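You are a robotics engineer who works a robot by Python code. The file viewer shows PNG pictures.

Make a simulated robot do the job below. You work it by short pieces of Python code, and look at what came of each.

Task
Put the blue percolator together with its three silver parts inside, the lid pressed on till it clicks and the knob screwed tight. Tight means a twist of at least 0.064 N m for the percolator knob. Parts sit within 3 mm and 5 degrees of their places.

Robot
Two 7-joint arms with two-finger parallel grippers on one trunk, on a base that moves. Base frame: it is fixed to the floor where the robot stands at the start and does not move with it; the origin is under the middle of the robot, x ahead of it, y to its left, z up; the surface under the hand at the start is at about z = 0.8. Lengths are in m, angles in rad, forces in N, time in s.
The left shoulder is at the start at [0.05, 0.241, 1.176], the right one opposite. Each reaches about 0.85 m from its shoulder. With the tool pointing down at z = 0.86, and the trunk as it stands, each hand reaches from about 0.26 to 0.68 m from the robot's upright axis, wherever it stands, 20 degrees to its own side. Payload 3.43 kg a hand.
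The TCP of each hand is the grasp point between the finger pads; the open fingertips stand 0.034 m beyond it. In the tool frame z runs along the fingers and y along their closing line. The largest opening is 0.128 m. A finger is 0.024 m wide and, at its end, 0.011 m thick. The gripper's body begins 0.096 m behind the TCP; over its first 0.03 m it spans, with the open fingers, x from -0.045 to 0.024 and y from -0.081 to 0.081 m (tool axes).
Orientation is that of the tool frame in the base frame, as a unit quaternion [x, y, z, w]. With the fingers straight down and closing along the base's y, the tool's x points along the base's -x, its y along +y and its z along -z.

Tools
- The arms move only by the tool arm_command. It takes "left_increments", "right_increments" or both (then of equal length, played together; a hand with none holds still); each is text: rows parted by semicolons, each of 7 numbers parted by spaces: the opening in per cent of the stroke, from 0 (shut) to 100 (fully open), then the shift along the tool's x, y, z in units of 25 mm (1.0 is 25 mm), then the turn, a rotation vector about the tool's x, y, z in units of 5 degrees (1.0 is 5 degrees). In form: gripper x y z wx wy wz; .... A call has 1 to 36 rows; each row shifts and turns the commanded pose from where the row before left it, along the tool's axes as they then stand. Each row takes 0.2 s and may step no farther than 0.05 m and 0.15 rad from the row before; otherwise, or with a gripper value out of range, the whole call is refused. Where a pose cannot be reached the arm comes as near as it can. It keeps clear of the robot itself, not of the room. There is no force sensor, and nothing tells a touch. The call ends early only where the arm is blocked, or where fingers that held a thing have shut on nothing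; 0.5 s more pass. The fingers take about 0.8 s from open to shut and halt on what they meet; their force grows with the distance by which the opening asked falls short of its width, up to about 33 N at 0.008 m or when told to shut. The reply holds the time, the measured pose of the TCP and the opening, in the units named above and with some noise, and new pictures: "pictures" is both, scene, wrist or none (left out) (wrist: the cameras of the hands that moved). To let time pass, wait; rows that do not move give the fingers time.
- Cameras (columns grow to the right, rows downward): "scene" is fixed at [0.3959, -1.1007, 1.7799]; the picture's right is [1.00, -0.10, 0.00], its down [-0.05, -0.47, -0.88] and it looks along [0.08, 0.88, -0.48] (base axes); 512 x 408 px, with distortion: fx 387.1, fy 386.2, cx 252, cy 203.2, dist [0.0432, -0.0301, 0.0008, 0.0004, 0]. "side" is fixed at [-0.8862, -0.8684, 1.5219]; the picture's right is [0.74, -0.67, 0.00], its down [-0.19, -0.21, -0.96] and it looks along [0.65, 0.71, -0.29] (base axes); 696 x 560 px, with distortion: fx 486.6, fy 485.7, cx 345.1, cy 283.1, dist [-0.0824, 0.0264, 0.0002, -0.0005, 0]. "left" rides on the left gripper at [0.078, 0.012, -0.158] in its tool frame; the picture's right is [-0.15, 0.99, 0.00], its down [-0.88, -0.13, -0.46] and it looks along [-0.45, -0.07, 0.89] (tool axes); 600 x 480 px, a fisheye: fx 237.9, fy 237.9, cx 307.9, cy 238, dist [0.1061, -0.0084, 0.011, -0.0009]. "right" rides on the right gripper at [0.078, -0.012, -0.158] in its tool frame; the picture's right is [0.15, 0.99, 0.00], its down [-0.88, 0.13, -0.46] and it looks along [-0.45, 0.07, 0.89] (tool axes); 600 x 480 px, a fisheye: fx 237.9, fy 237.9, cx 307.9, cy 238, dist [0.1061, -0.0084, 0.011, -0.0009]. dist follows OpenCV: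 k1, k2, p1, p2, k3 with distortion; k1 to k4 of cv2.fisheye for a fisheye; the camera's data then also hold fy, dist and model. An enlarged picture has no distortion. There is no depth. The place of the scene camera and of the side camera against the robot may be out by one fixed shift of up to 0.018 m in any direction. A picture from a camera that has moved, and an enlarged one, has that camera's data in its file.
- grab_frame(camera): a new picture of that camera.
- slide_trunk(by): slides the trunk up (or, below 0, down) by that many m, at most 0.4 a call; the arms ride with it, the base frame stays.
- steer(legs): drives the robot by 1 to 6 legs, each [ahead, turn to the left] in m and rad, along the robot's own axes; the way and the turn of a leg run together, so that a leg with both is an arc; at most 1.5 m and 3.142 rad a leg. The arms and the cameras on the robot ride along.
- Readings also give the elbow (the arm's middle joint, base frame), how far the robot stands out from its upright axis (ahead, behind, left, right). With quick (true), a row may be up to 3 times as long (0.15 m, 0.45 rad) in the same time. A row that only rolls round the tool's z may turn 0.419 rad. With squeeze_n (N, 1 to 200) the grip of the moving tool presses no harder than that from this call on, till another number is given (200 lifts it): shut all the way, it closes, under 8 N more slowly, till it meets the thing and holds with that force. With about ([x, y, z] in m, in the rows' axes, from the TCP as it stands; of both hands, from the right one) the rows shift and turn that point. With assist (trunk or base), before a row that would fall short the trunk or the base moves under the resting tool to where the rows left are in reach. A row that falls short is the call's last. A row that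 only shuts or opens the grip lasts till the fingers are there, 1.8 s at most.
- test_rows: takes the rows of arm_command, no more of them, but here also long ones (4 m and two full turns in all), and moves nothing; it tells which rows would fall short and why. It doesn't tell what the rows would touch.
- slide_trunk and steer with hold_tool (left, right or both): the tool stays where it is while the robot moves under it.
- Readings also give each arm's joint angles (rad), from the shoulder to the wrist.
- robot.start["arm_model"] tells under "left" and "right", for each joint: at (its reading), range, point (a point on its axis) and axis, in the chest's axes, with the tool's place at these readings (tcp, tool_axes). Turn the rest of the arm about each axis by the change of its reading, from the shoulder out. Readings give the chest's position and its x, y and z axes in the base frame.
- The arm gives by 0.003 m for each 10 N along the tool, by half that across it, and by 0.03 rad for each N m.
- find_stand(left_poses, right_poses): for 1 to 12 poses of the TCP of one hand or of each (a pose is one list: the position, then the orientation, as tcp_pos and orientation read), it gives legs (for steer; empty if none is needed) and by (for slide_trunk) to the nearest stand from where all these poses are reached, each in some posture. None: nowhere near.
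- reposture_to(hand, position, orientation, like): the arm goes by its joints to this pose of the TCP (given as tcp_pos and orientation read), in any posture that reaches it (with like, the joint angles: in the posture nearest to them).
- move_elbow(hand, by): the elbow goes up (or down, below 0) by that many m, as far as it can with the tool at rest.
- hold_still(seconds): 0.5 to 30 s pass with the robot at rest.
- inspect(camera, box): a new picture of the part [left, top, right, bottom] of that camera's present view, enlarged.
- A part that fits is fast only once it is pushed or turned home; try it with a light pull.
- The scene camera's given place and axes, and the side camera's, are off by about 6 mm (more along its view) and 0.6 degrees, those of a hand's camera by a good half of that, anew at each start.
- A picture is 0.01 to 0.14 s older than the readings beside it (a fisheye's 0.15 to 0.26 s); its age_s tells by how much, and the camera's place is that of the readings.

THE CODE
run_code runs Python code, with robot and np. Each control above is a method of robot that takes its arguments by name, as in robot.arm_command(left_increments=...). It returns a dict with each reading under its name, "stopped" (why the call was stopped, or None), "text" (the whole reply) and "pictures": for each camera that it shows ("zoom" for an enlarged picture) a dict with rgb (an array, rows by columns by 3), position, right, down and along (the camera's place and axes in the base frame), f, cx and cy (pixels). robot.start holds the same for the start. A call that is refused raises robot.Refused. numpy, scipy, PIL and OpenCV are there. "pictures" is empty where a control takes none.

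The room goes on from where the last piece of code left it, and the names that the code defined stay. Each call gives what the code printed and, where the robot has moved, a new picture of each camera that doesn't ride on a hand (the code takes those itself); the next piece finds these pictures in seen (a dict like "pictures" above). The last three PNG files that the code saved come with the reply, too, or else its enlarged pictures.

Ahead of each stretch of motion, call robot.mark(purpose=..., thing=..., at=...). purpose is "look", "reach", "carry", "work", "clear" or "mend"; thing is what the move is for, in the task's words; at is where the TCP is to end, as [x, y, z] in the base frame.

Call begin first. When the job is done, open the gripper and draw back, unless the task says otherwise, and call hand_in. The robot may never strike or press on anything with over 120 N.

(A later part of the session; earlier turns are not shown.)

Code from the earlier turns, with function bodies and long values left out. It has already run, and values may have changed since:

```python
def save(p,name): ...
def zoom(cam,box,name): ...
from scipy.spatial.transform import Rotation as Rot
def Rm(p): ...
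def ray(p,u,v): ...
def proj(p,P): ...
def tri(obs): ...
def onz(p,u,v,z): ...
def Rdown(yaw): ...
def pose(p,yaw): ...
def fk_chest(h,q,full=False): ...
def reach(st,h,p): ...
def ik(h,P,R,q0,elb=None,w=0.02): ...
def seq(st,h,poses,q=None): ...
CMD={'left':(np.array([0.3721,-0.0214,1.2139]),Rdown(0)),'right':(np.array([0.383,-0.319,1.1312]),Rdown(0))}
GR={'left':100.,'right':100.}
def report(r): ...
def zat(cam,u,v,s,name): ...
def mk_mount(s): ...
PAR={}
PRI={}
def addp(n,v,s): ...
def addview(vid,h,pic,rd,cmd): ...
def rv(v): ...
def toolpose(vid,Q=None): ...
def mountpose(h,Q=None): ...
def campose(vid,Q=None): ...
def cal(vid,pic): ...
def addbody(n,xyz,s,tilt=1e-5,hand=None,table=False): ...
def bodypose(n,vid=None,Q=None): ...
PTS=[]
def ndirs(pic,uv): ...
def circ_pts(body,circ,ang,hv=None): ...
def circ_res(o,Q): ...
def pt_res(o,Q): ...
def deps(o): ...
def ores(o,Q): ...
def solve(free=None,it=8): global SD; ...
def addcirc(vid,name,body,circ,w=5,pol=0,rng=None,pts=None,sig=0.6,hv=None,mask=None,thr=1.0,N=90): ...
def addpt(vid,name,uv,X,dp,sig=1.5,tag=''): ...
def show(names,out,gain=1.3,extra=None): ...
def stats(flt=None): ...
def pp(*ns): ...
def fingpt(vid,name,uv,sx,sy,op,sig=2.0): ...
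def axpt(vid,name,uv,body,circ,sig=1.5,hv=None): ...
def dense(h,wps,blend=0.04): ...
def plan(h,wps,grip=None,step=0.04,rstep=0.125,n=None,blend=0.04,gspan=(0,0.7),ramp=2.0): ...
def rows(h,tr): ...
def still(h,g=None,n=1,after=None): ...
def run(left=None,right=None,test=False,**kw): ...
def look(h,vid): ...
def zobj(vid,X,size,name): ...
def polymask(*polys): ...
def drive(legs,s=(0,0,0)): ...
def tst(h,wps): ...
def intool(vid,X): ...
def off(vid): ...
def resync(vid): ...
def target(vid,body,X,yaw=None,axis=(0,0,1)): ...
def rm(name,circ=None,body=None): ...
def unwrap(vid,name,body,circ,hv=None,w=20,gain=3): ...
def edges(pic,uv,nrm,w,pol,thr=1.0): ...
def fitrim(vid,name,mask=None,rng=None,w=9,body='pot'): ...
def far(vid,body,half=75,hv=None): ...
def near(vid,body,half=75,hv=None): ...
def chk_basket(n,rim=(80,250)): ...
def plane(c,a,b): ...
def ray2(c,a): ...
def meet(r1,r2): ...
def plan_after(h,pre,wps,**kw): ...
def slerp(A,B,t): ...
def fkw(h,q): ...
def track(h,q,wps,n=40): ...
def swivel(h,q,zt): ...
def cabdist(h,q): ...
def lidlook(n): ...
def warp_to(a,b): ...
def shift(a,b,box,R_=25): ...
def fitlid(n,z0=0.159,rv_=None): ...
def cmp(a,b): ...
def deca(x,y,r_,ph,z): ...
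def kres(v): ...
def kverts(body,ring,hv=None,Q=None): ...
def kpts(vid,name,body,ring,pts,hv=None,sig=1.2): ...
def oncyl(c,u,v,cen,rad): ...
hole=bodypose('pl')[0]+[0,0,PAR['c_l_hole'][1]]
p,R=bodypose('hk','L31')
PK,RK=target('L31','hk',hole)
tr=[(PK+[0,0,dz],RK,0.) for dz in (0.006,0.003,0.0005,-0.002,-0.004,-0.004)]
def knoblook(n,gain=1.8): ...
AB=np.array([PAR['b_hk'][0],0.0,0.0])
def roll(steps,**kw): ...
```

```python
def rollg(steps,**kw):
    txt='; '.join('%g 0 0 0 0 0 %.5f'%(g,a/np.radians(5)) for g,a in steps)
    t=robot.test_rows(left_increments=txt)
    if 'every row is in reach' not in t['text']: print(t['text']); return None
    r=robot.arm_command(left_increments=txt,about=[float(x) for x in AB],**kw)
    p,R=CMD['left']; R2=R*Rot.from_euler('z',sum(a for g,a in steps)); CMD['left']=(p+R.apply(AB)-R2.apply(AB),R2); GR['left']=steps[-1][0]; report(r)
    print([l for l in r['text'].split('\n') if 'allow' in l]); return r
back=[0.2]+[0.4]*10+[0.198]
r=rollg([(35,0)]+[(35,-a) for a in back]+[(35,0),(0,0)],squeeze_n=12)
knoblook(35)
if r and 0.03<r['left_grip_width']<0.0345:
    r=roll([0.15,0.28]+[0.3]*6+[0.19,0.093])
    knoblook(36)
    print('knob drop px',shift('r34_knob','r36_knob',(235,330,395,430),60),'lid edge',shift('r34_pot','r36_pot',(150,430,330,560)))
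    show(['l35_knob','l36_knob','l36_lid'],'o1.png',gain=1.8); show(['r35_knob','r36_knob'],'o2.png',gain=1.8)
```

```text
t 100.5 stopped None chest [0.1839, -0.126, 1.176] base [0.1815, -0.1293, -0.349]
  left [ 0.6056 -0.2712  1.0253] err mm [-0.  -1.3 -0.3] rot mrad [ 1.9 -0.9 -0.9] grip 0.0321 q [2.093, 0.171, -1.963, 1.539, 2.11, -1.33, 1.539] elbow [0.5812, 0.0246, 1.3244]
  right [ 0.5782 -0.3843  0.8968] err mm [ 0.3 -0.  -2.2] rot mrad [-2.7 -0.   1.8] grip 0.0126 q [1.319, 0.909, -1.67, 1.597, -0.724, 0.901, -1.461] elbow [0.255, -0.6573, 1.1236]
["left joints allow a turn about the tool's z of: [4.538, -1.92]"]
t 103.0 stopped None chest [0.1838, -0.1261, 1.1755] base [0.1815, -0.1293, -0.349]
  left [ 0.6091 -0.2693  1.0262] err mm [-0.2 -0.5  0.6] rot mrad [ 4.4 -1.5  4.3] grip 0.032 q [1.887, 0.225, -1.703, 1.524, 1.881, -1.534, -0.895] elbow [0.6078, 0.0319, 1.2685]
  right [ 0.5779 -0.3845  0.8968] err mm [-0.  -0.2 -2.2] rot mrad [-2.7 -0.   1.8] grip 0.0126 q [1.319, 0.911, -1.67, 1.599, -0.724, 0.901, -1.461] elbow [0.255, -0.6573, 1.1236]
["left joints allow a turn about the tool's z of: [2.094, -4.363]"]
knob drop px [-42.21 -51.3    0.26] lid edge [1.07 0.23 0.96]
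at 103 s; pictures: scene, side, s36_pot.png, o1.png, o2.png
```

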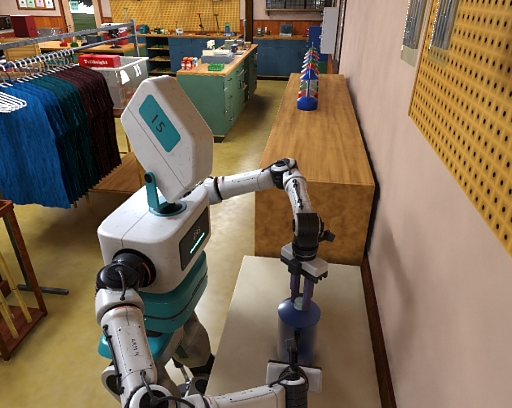

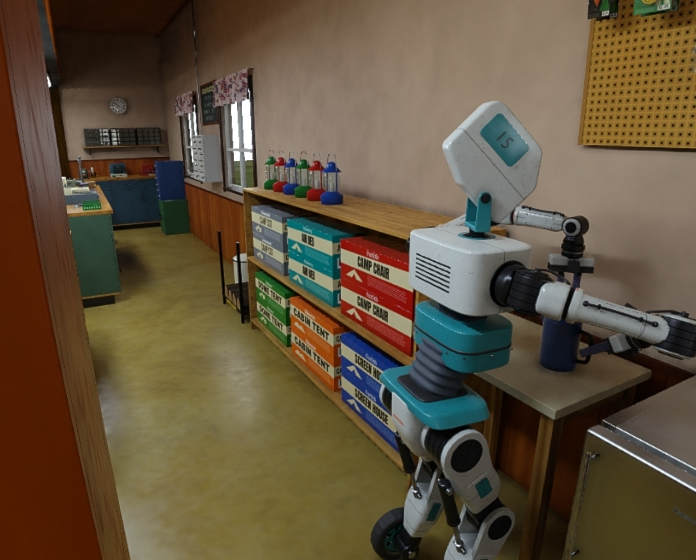

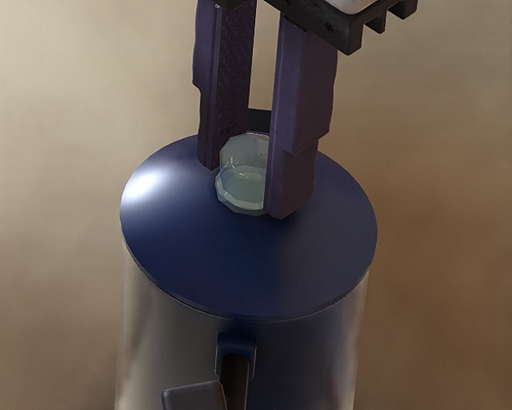

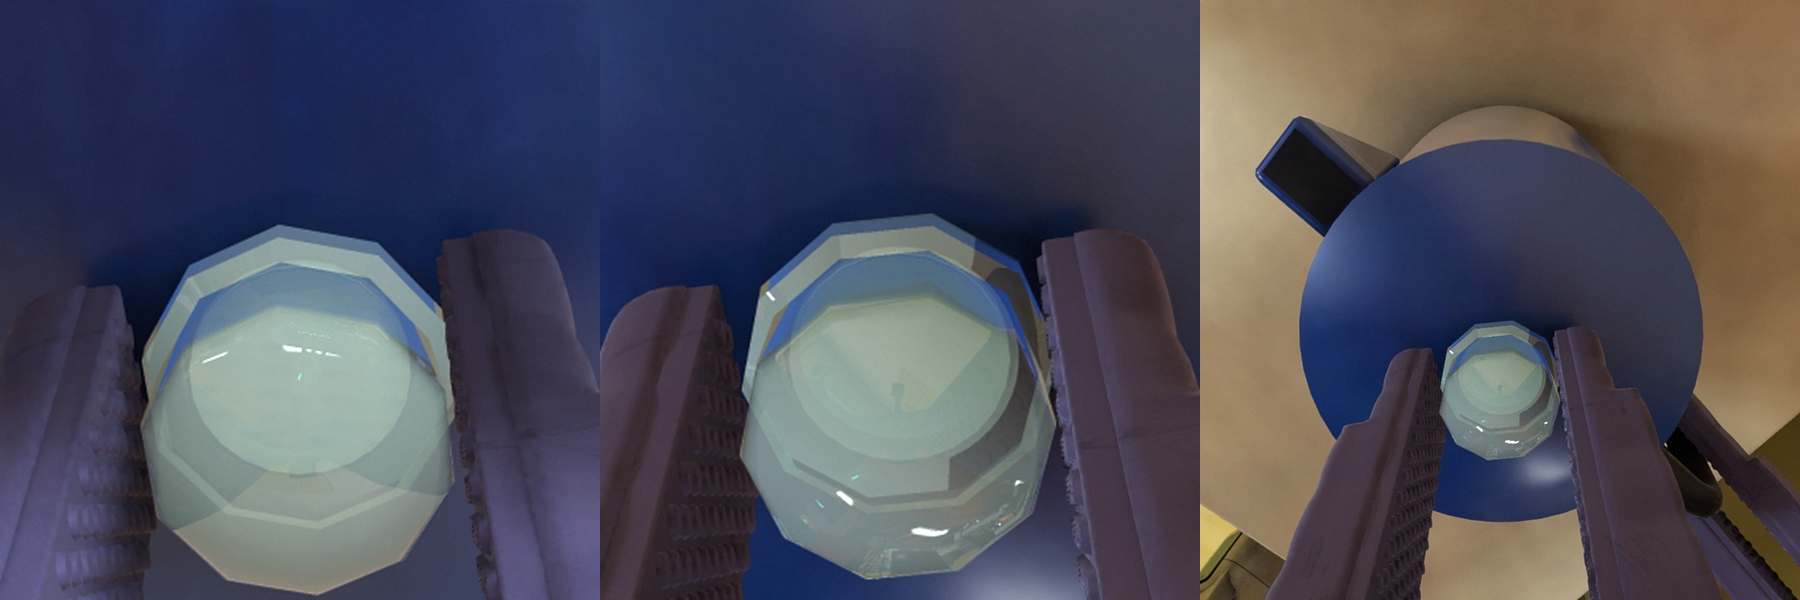

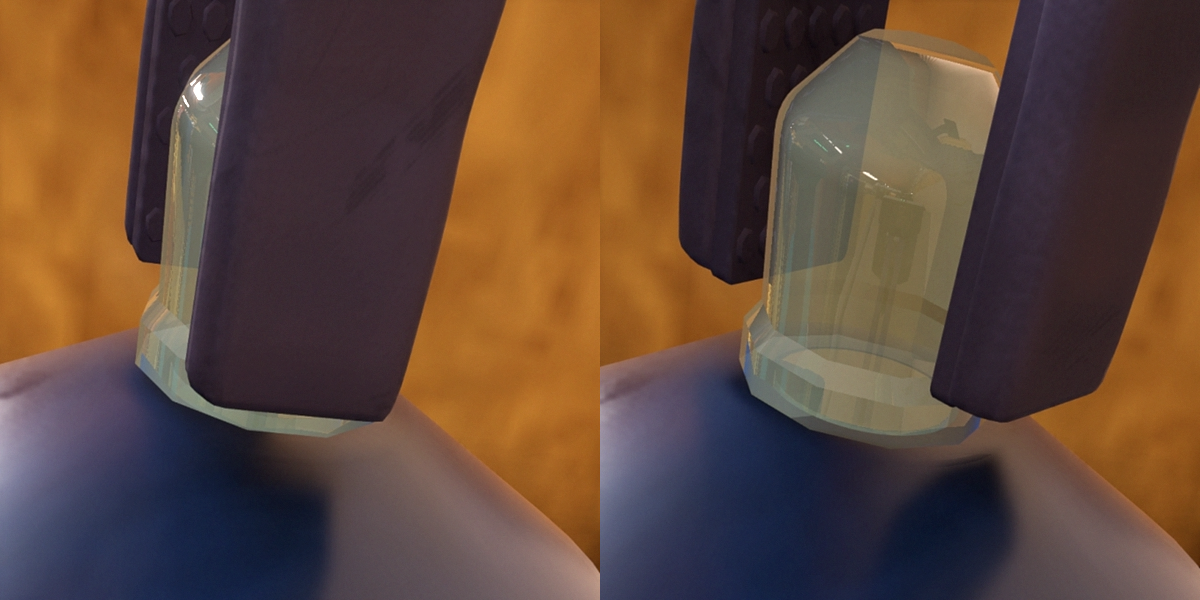

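```python
r=roll([0.0,0.1,0.1,0.05,0.0],squeeze_n=16)
knoblook(37)
print('knob in right cam',shift('r36_knob','r37_knob',(135,300,320,450),30),'pot',shift('r36_pot','r37_pot',(150,430,330,560)))
show(['l36_knob','l37_knob'],'o1.png',gain=1.8); show(['r36_knob','r37_knob'],'o2.png',gain=1.8)
```

```text
t 104.1 stopped None chest [0.184, -0.1261, 1.1755] base [0.1815, -0.1293, -0.349]
  left [ 0.6094 -0.2695  1.0257] err mm [-0.1 -0.3  0.1] rot mrad [ 1.9 -0.5 10.7] grip 0.0316 q [1.862, 0.23, -1.67, 1.524, 1.855, -1.555, -1.133] elbow [0.6095, 0.0321, 1.2637]
  right [ 0.5778 -0.3842  0.8968] err mm [-0.1  0.1 -2.2] rot mrad [-2.5  1.3 -0.6] grip 0.0126 q [1.321, 0.913, -1.67, 1.6, -0.724, 0.899, -1.459] elbow [0.2557, -0.6559, 1.1254]
["left joints allow a turn about the tool's z of: [1.745, -4.712]"]
knob in right cam [3.25 0.74 0.7 ] pot [0.74 0.18 0.96]
at 104 s; pictures: scene, side, s37_pot.png, o1.png, o2.png
```

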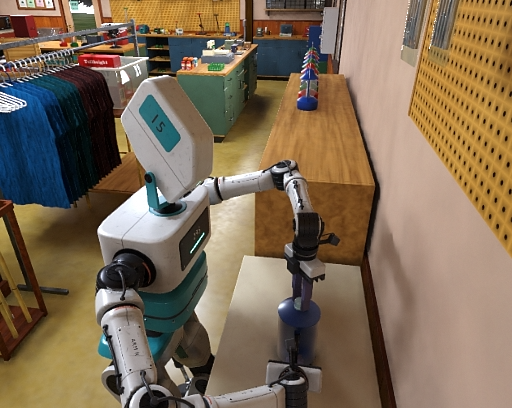

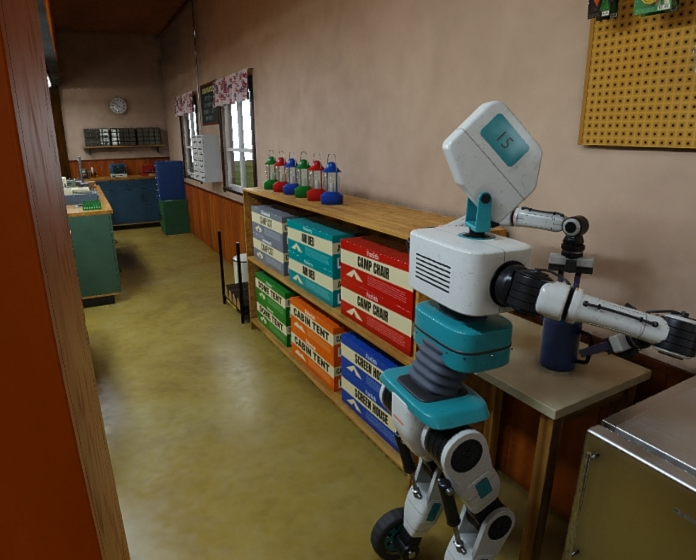

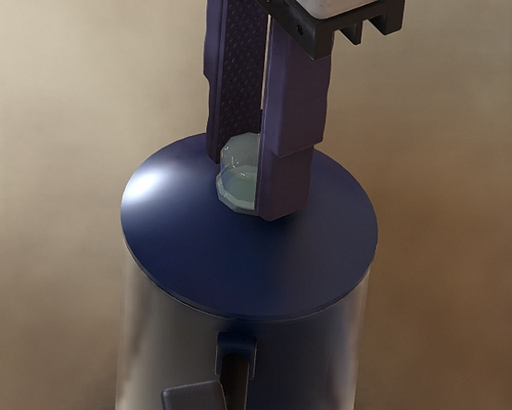

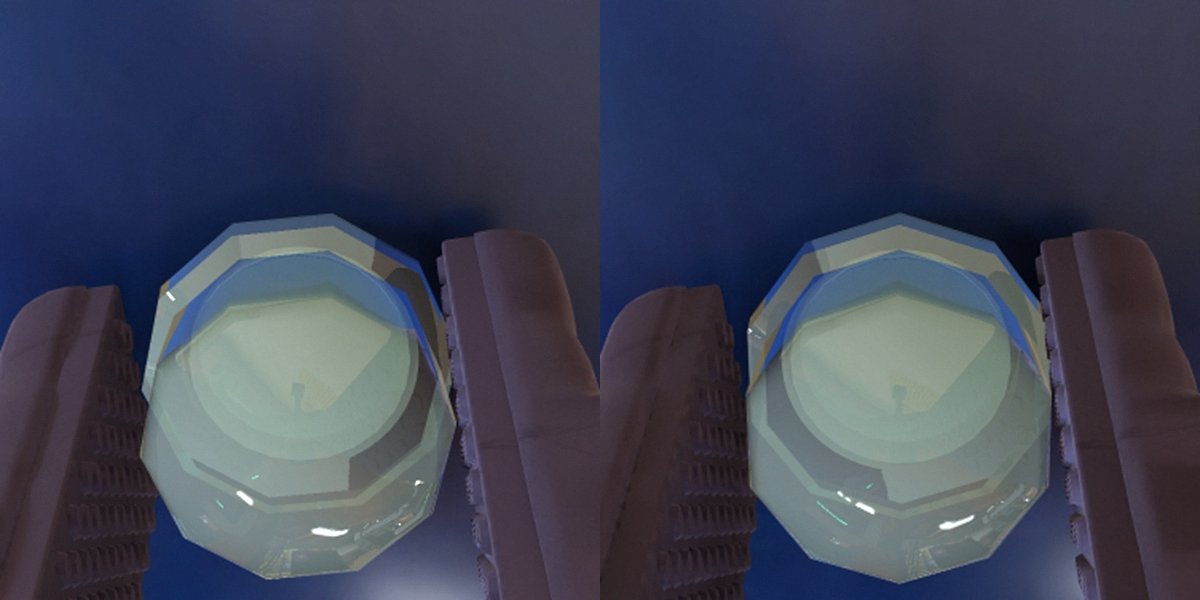

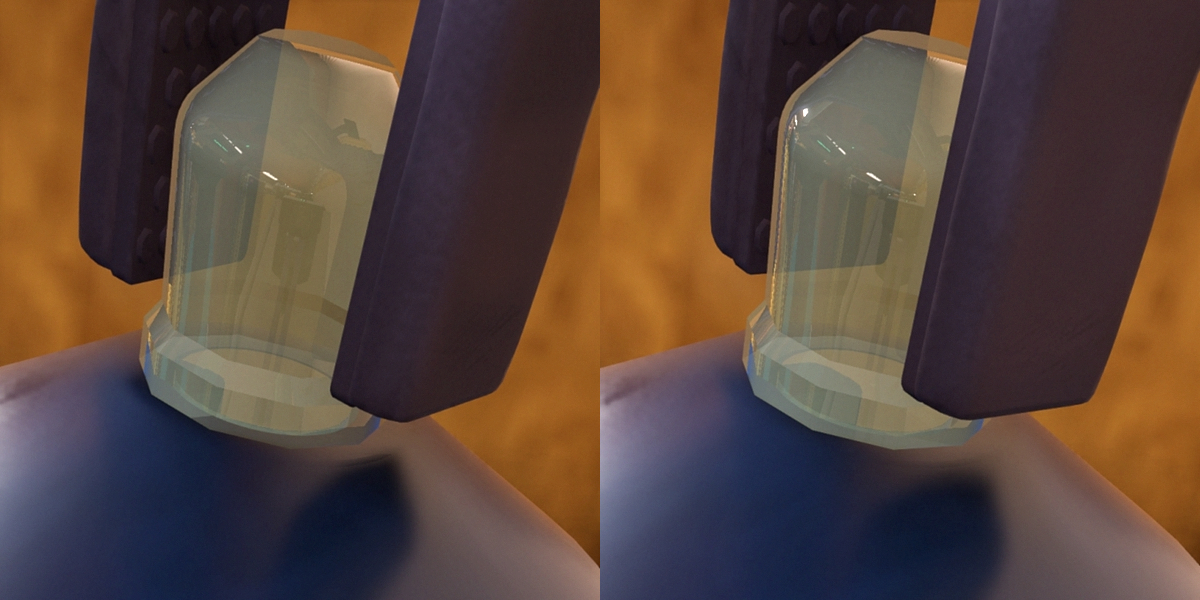

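```python
cl,Rl=CMD['left']; cr,Rr=CMD['right']
robot.mark(purpose='clear',thing='knob and the percolator\'s handle',at=[float(cl[0]),float(cl[1]+0.03),1.15])
trL=plan_after('left',still('left',40),[([cl[0],cl[1],1.085],None),([cl[0],cl[1]+0.03,1.15],None)],grip=100,gspan=(0,0.8),step=0.028,blend=0.02,n=7)
trR=plan_after('right',still('right',28),[(cr-0.11*Rr.as_matrix()[:,2],None)],grip=100,gspan=(0,0.8),step=0.028,n=7)
r=run(left=trL,right=trR,squeeze_n=200)
look('left','L38'); look('right','R38')
zobj('L38',hole,0.17,'l38_pot'); zobj('L38',hole+[0,0,0.01],0.05,'l38_knob'); zobj('R38',hole-[0,0,0.015],0.15,'r38_pot'); zoom('scene',[258,280,343,348],'s38_pot'); zoom('scene',[205,240,385,390],'s38_all')
print('lid vs before',shift('s29_pot','s38_pot',(115,190,385,295)),'mount',shift('s29_pot','s38_pot',(205,298,260,330)))
show(['l38_pot','l38_knob','r38_pot'],'o1.png',gain=1.8); show(['s38_pot','s38_all'],'o2.png',gain=1.2)
```

```text
t 106.6 stopped None chest [0.1846, -0.1266, 1.1752] base [0.1815, -0.1293, -0.349]
  left [ 0.6113 -0.2416  1.1507] err mm [ 1.8 -2.4  0.7] rot mrad [-2.4  0.7  2.5] grip 0.1275 q [2.053, 0.271, -1.55, 1.424, 2.016, -1.775, -1.213] elbow [0.5896, 0.0519, 1.3176]
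  right [ 0.5565 -0.4706  0.962 ] err mm [ 1.1  0.9 -0.1] rot mrad [-2.8 -1.2 -1.9] grip 0.1273 q [1.417, 1.077, -1.602, 1.539, -0.665, 1.166, -1.494] elbow [0.2117, -0.675, 1.1502]
lid vs before [1.97 0.95 0.96] mount [0.28 1.06 0.93]
at 107 s; pictures: scene, side, s38_all.png, o1.png, o2.png
```

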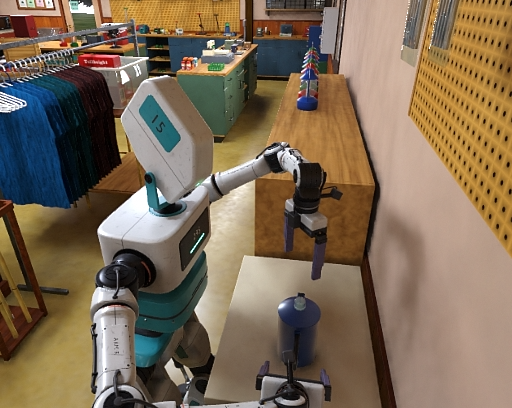

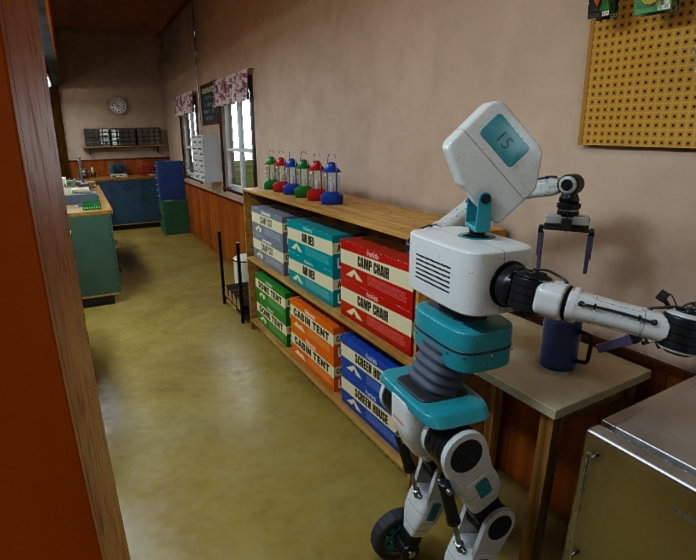

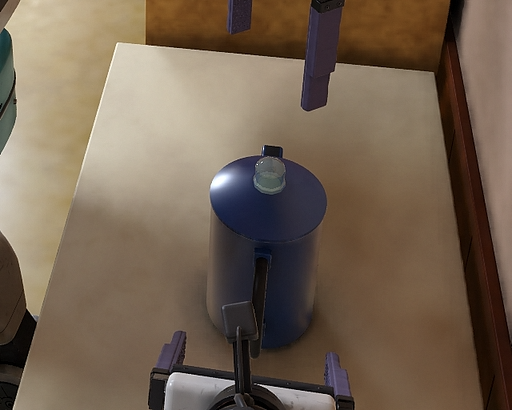

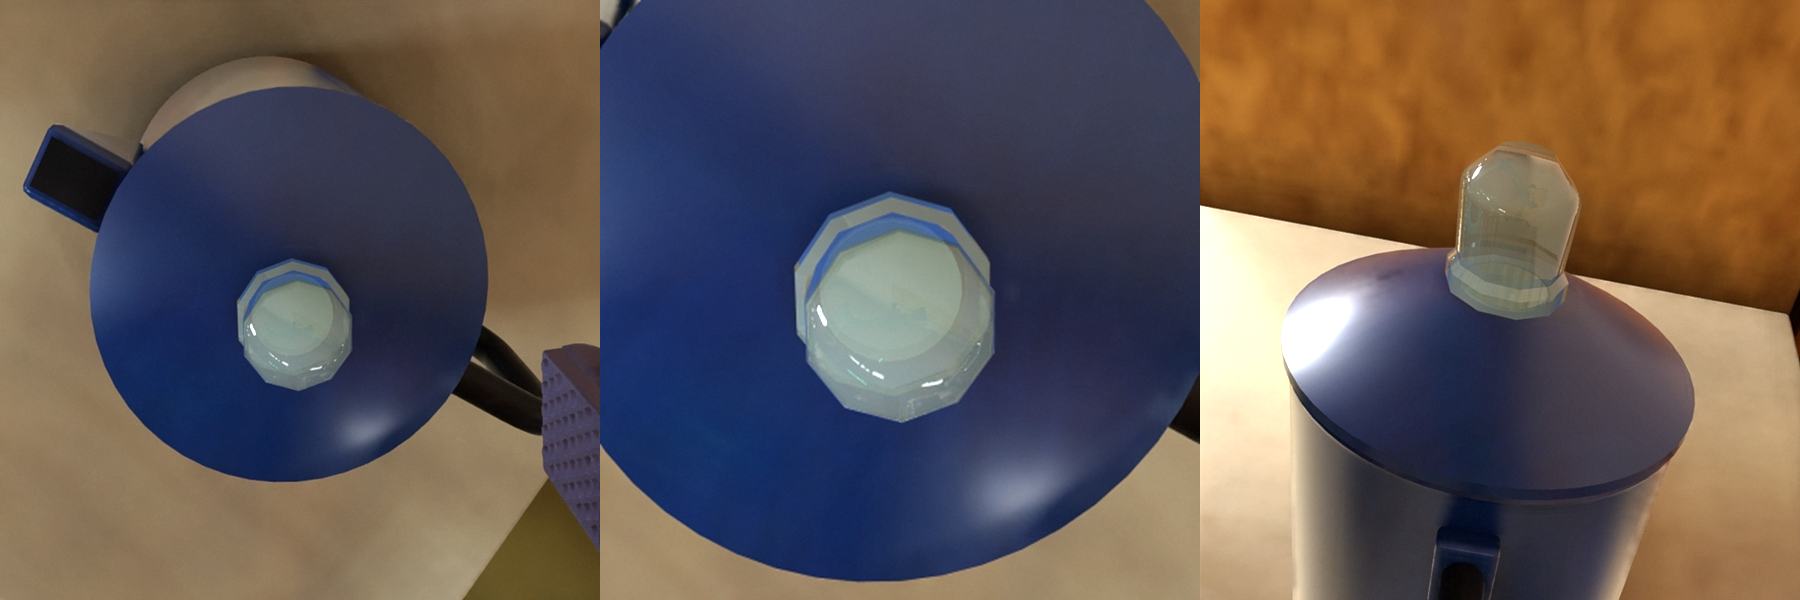

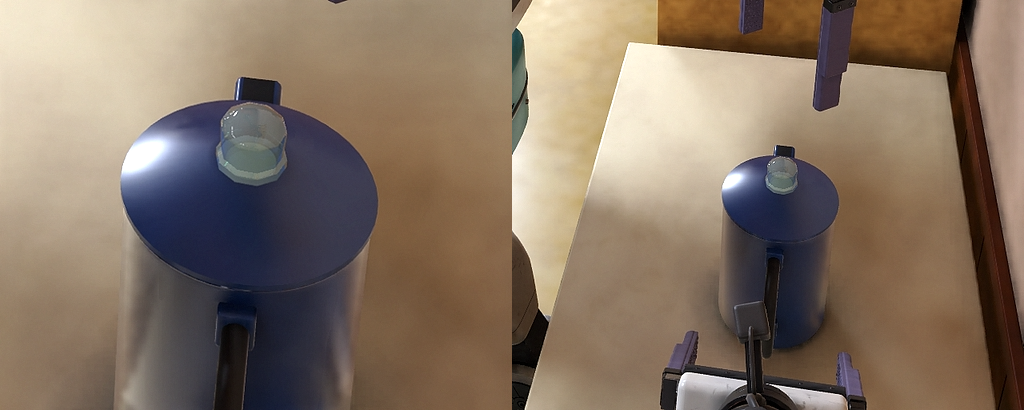

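Request:
hand_in()

```text
Handed in.
```

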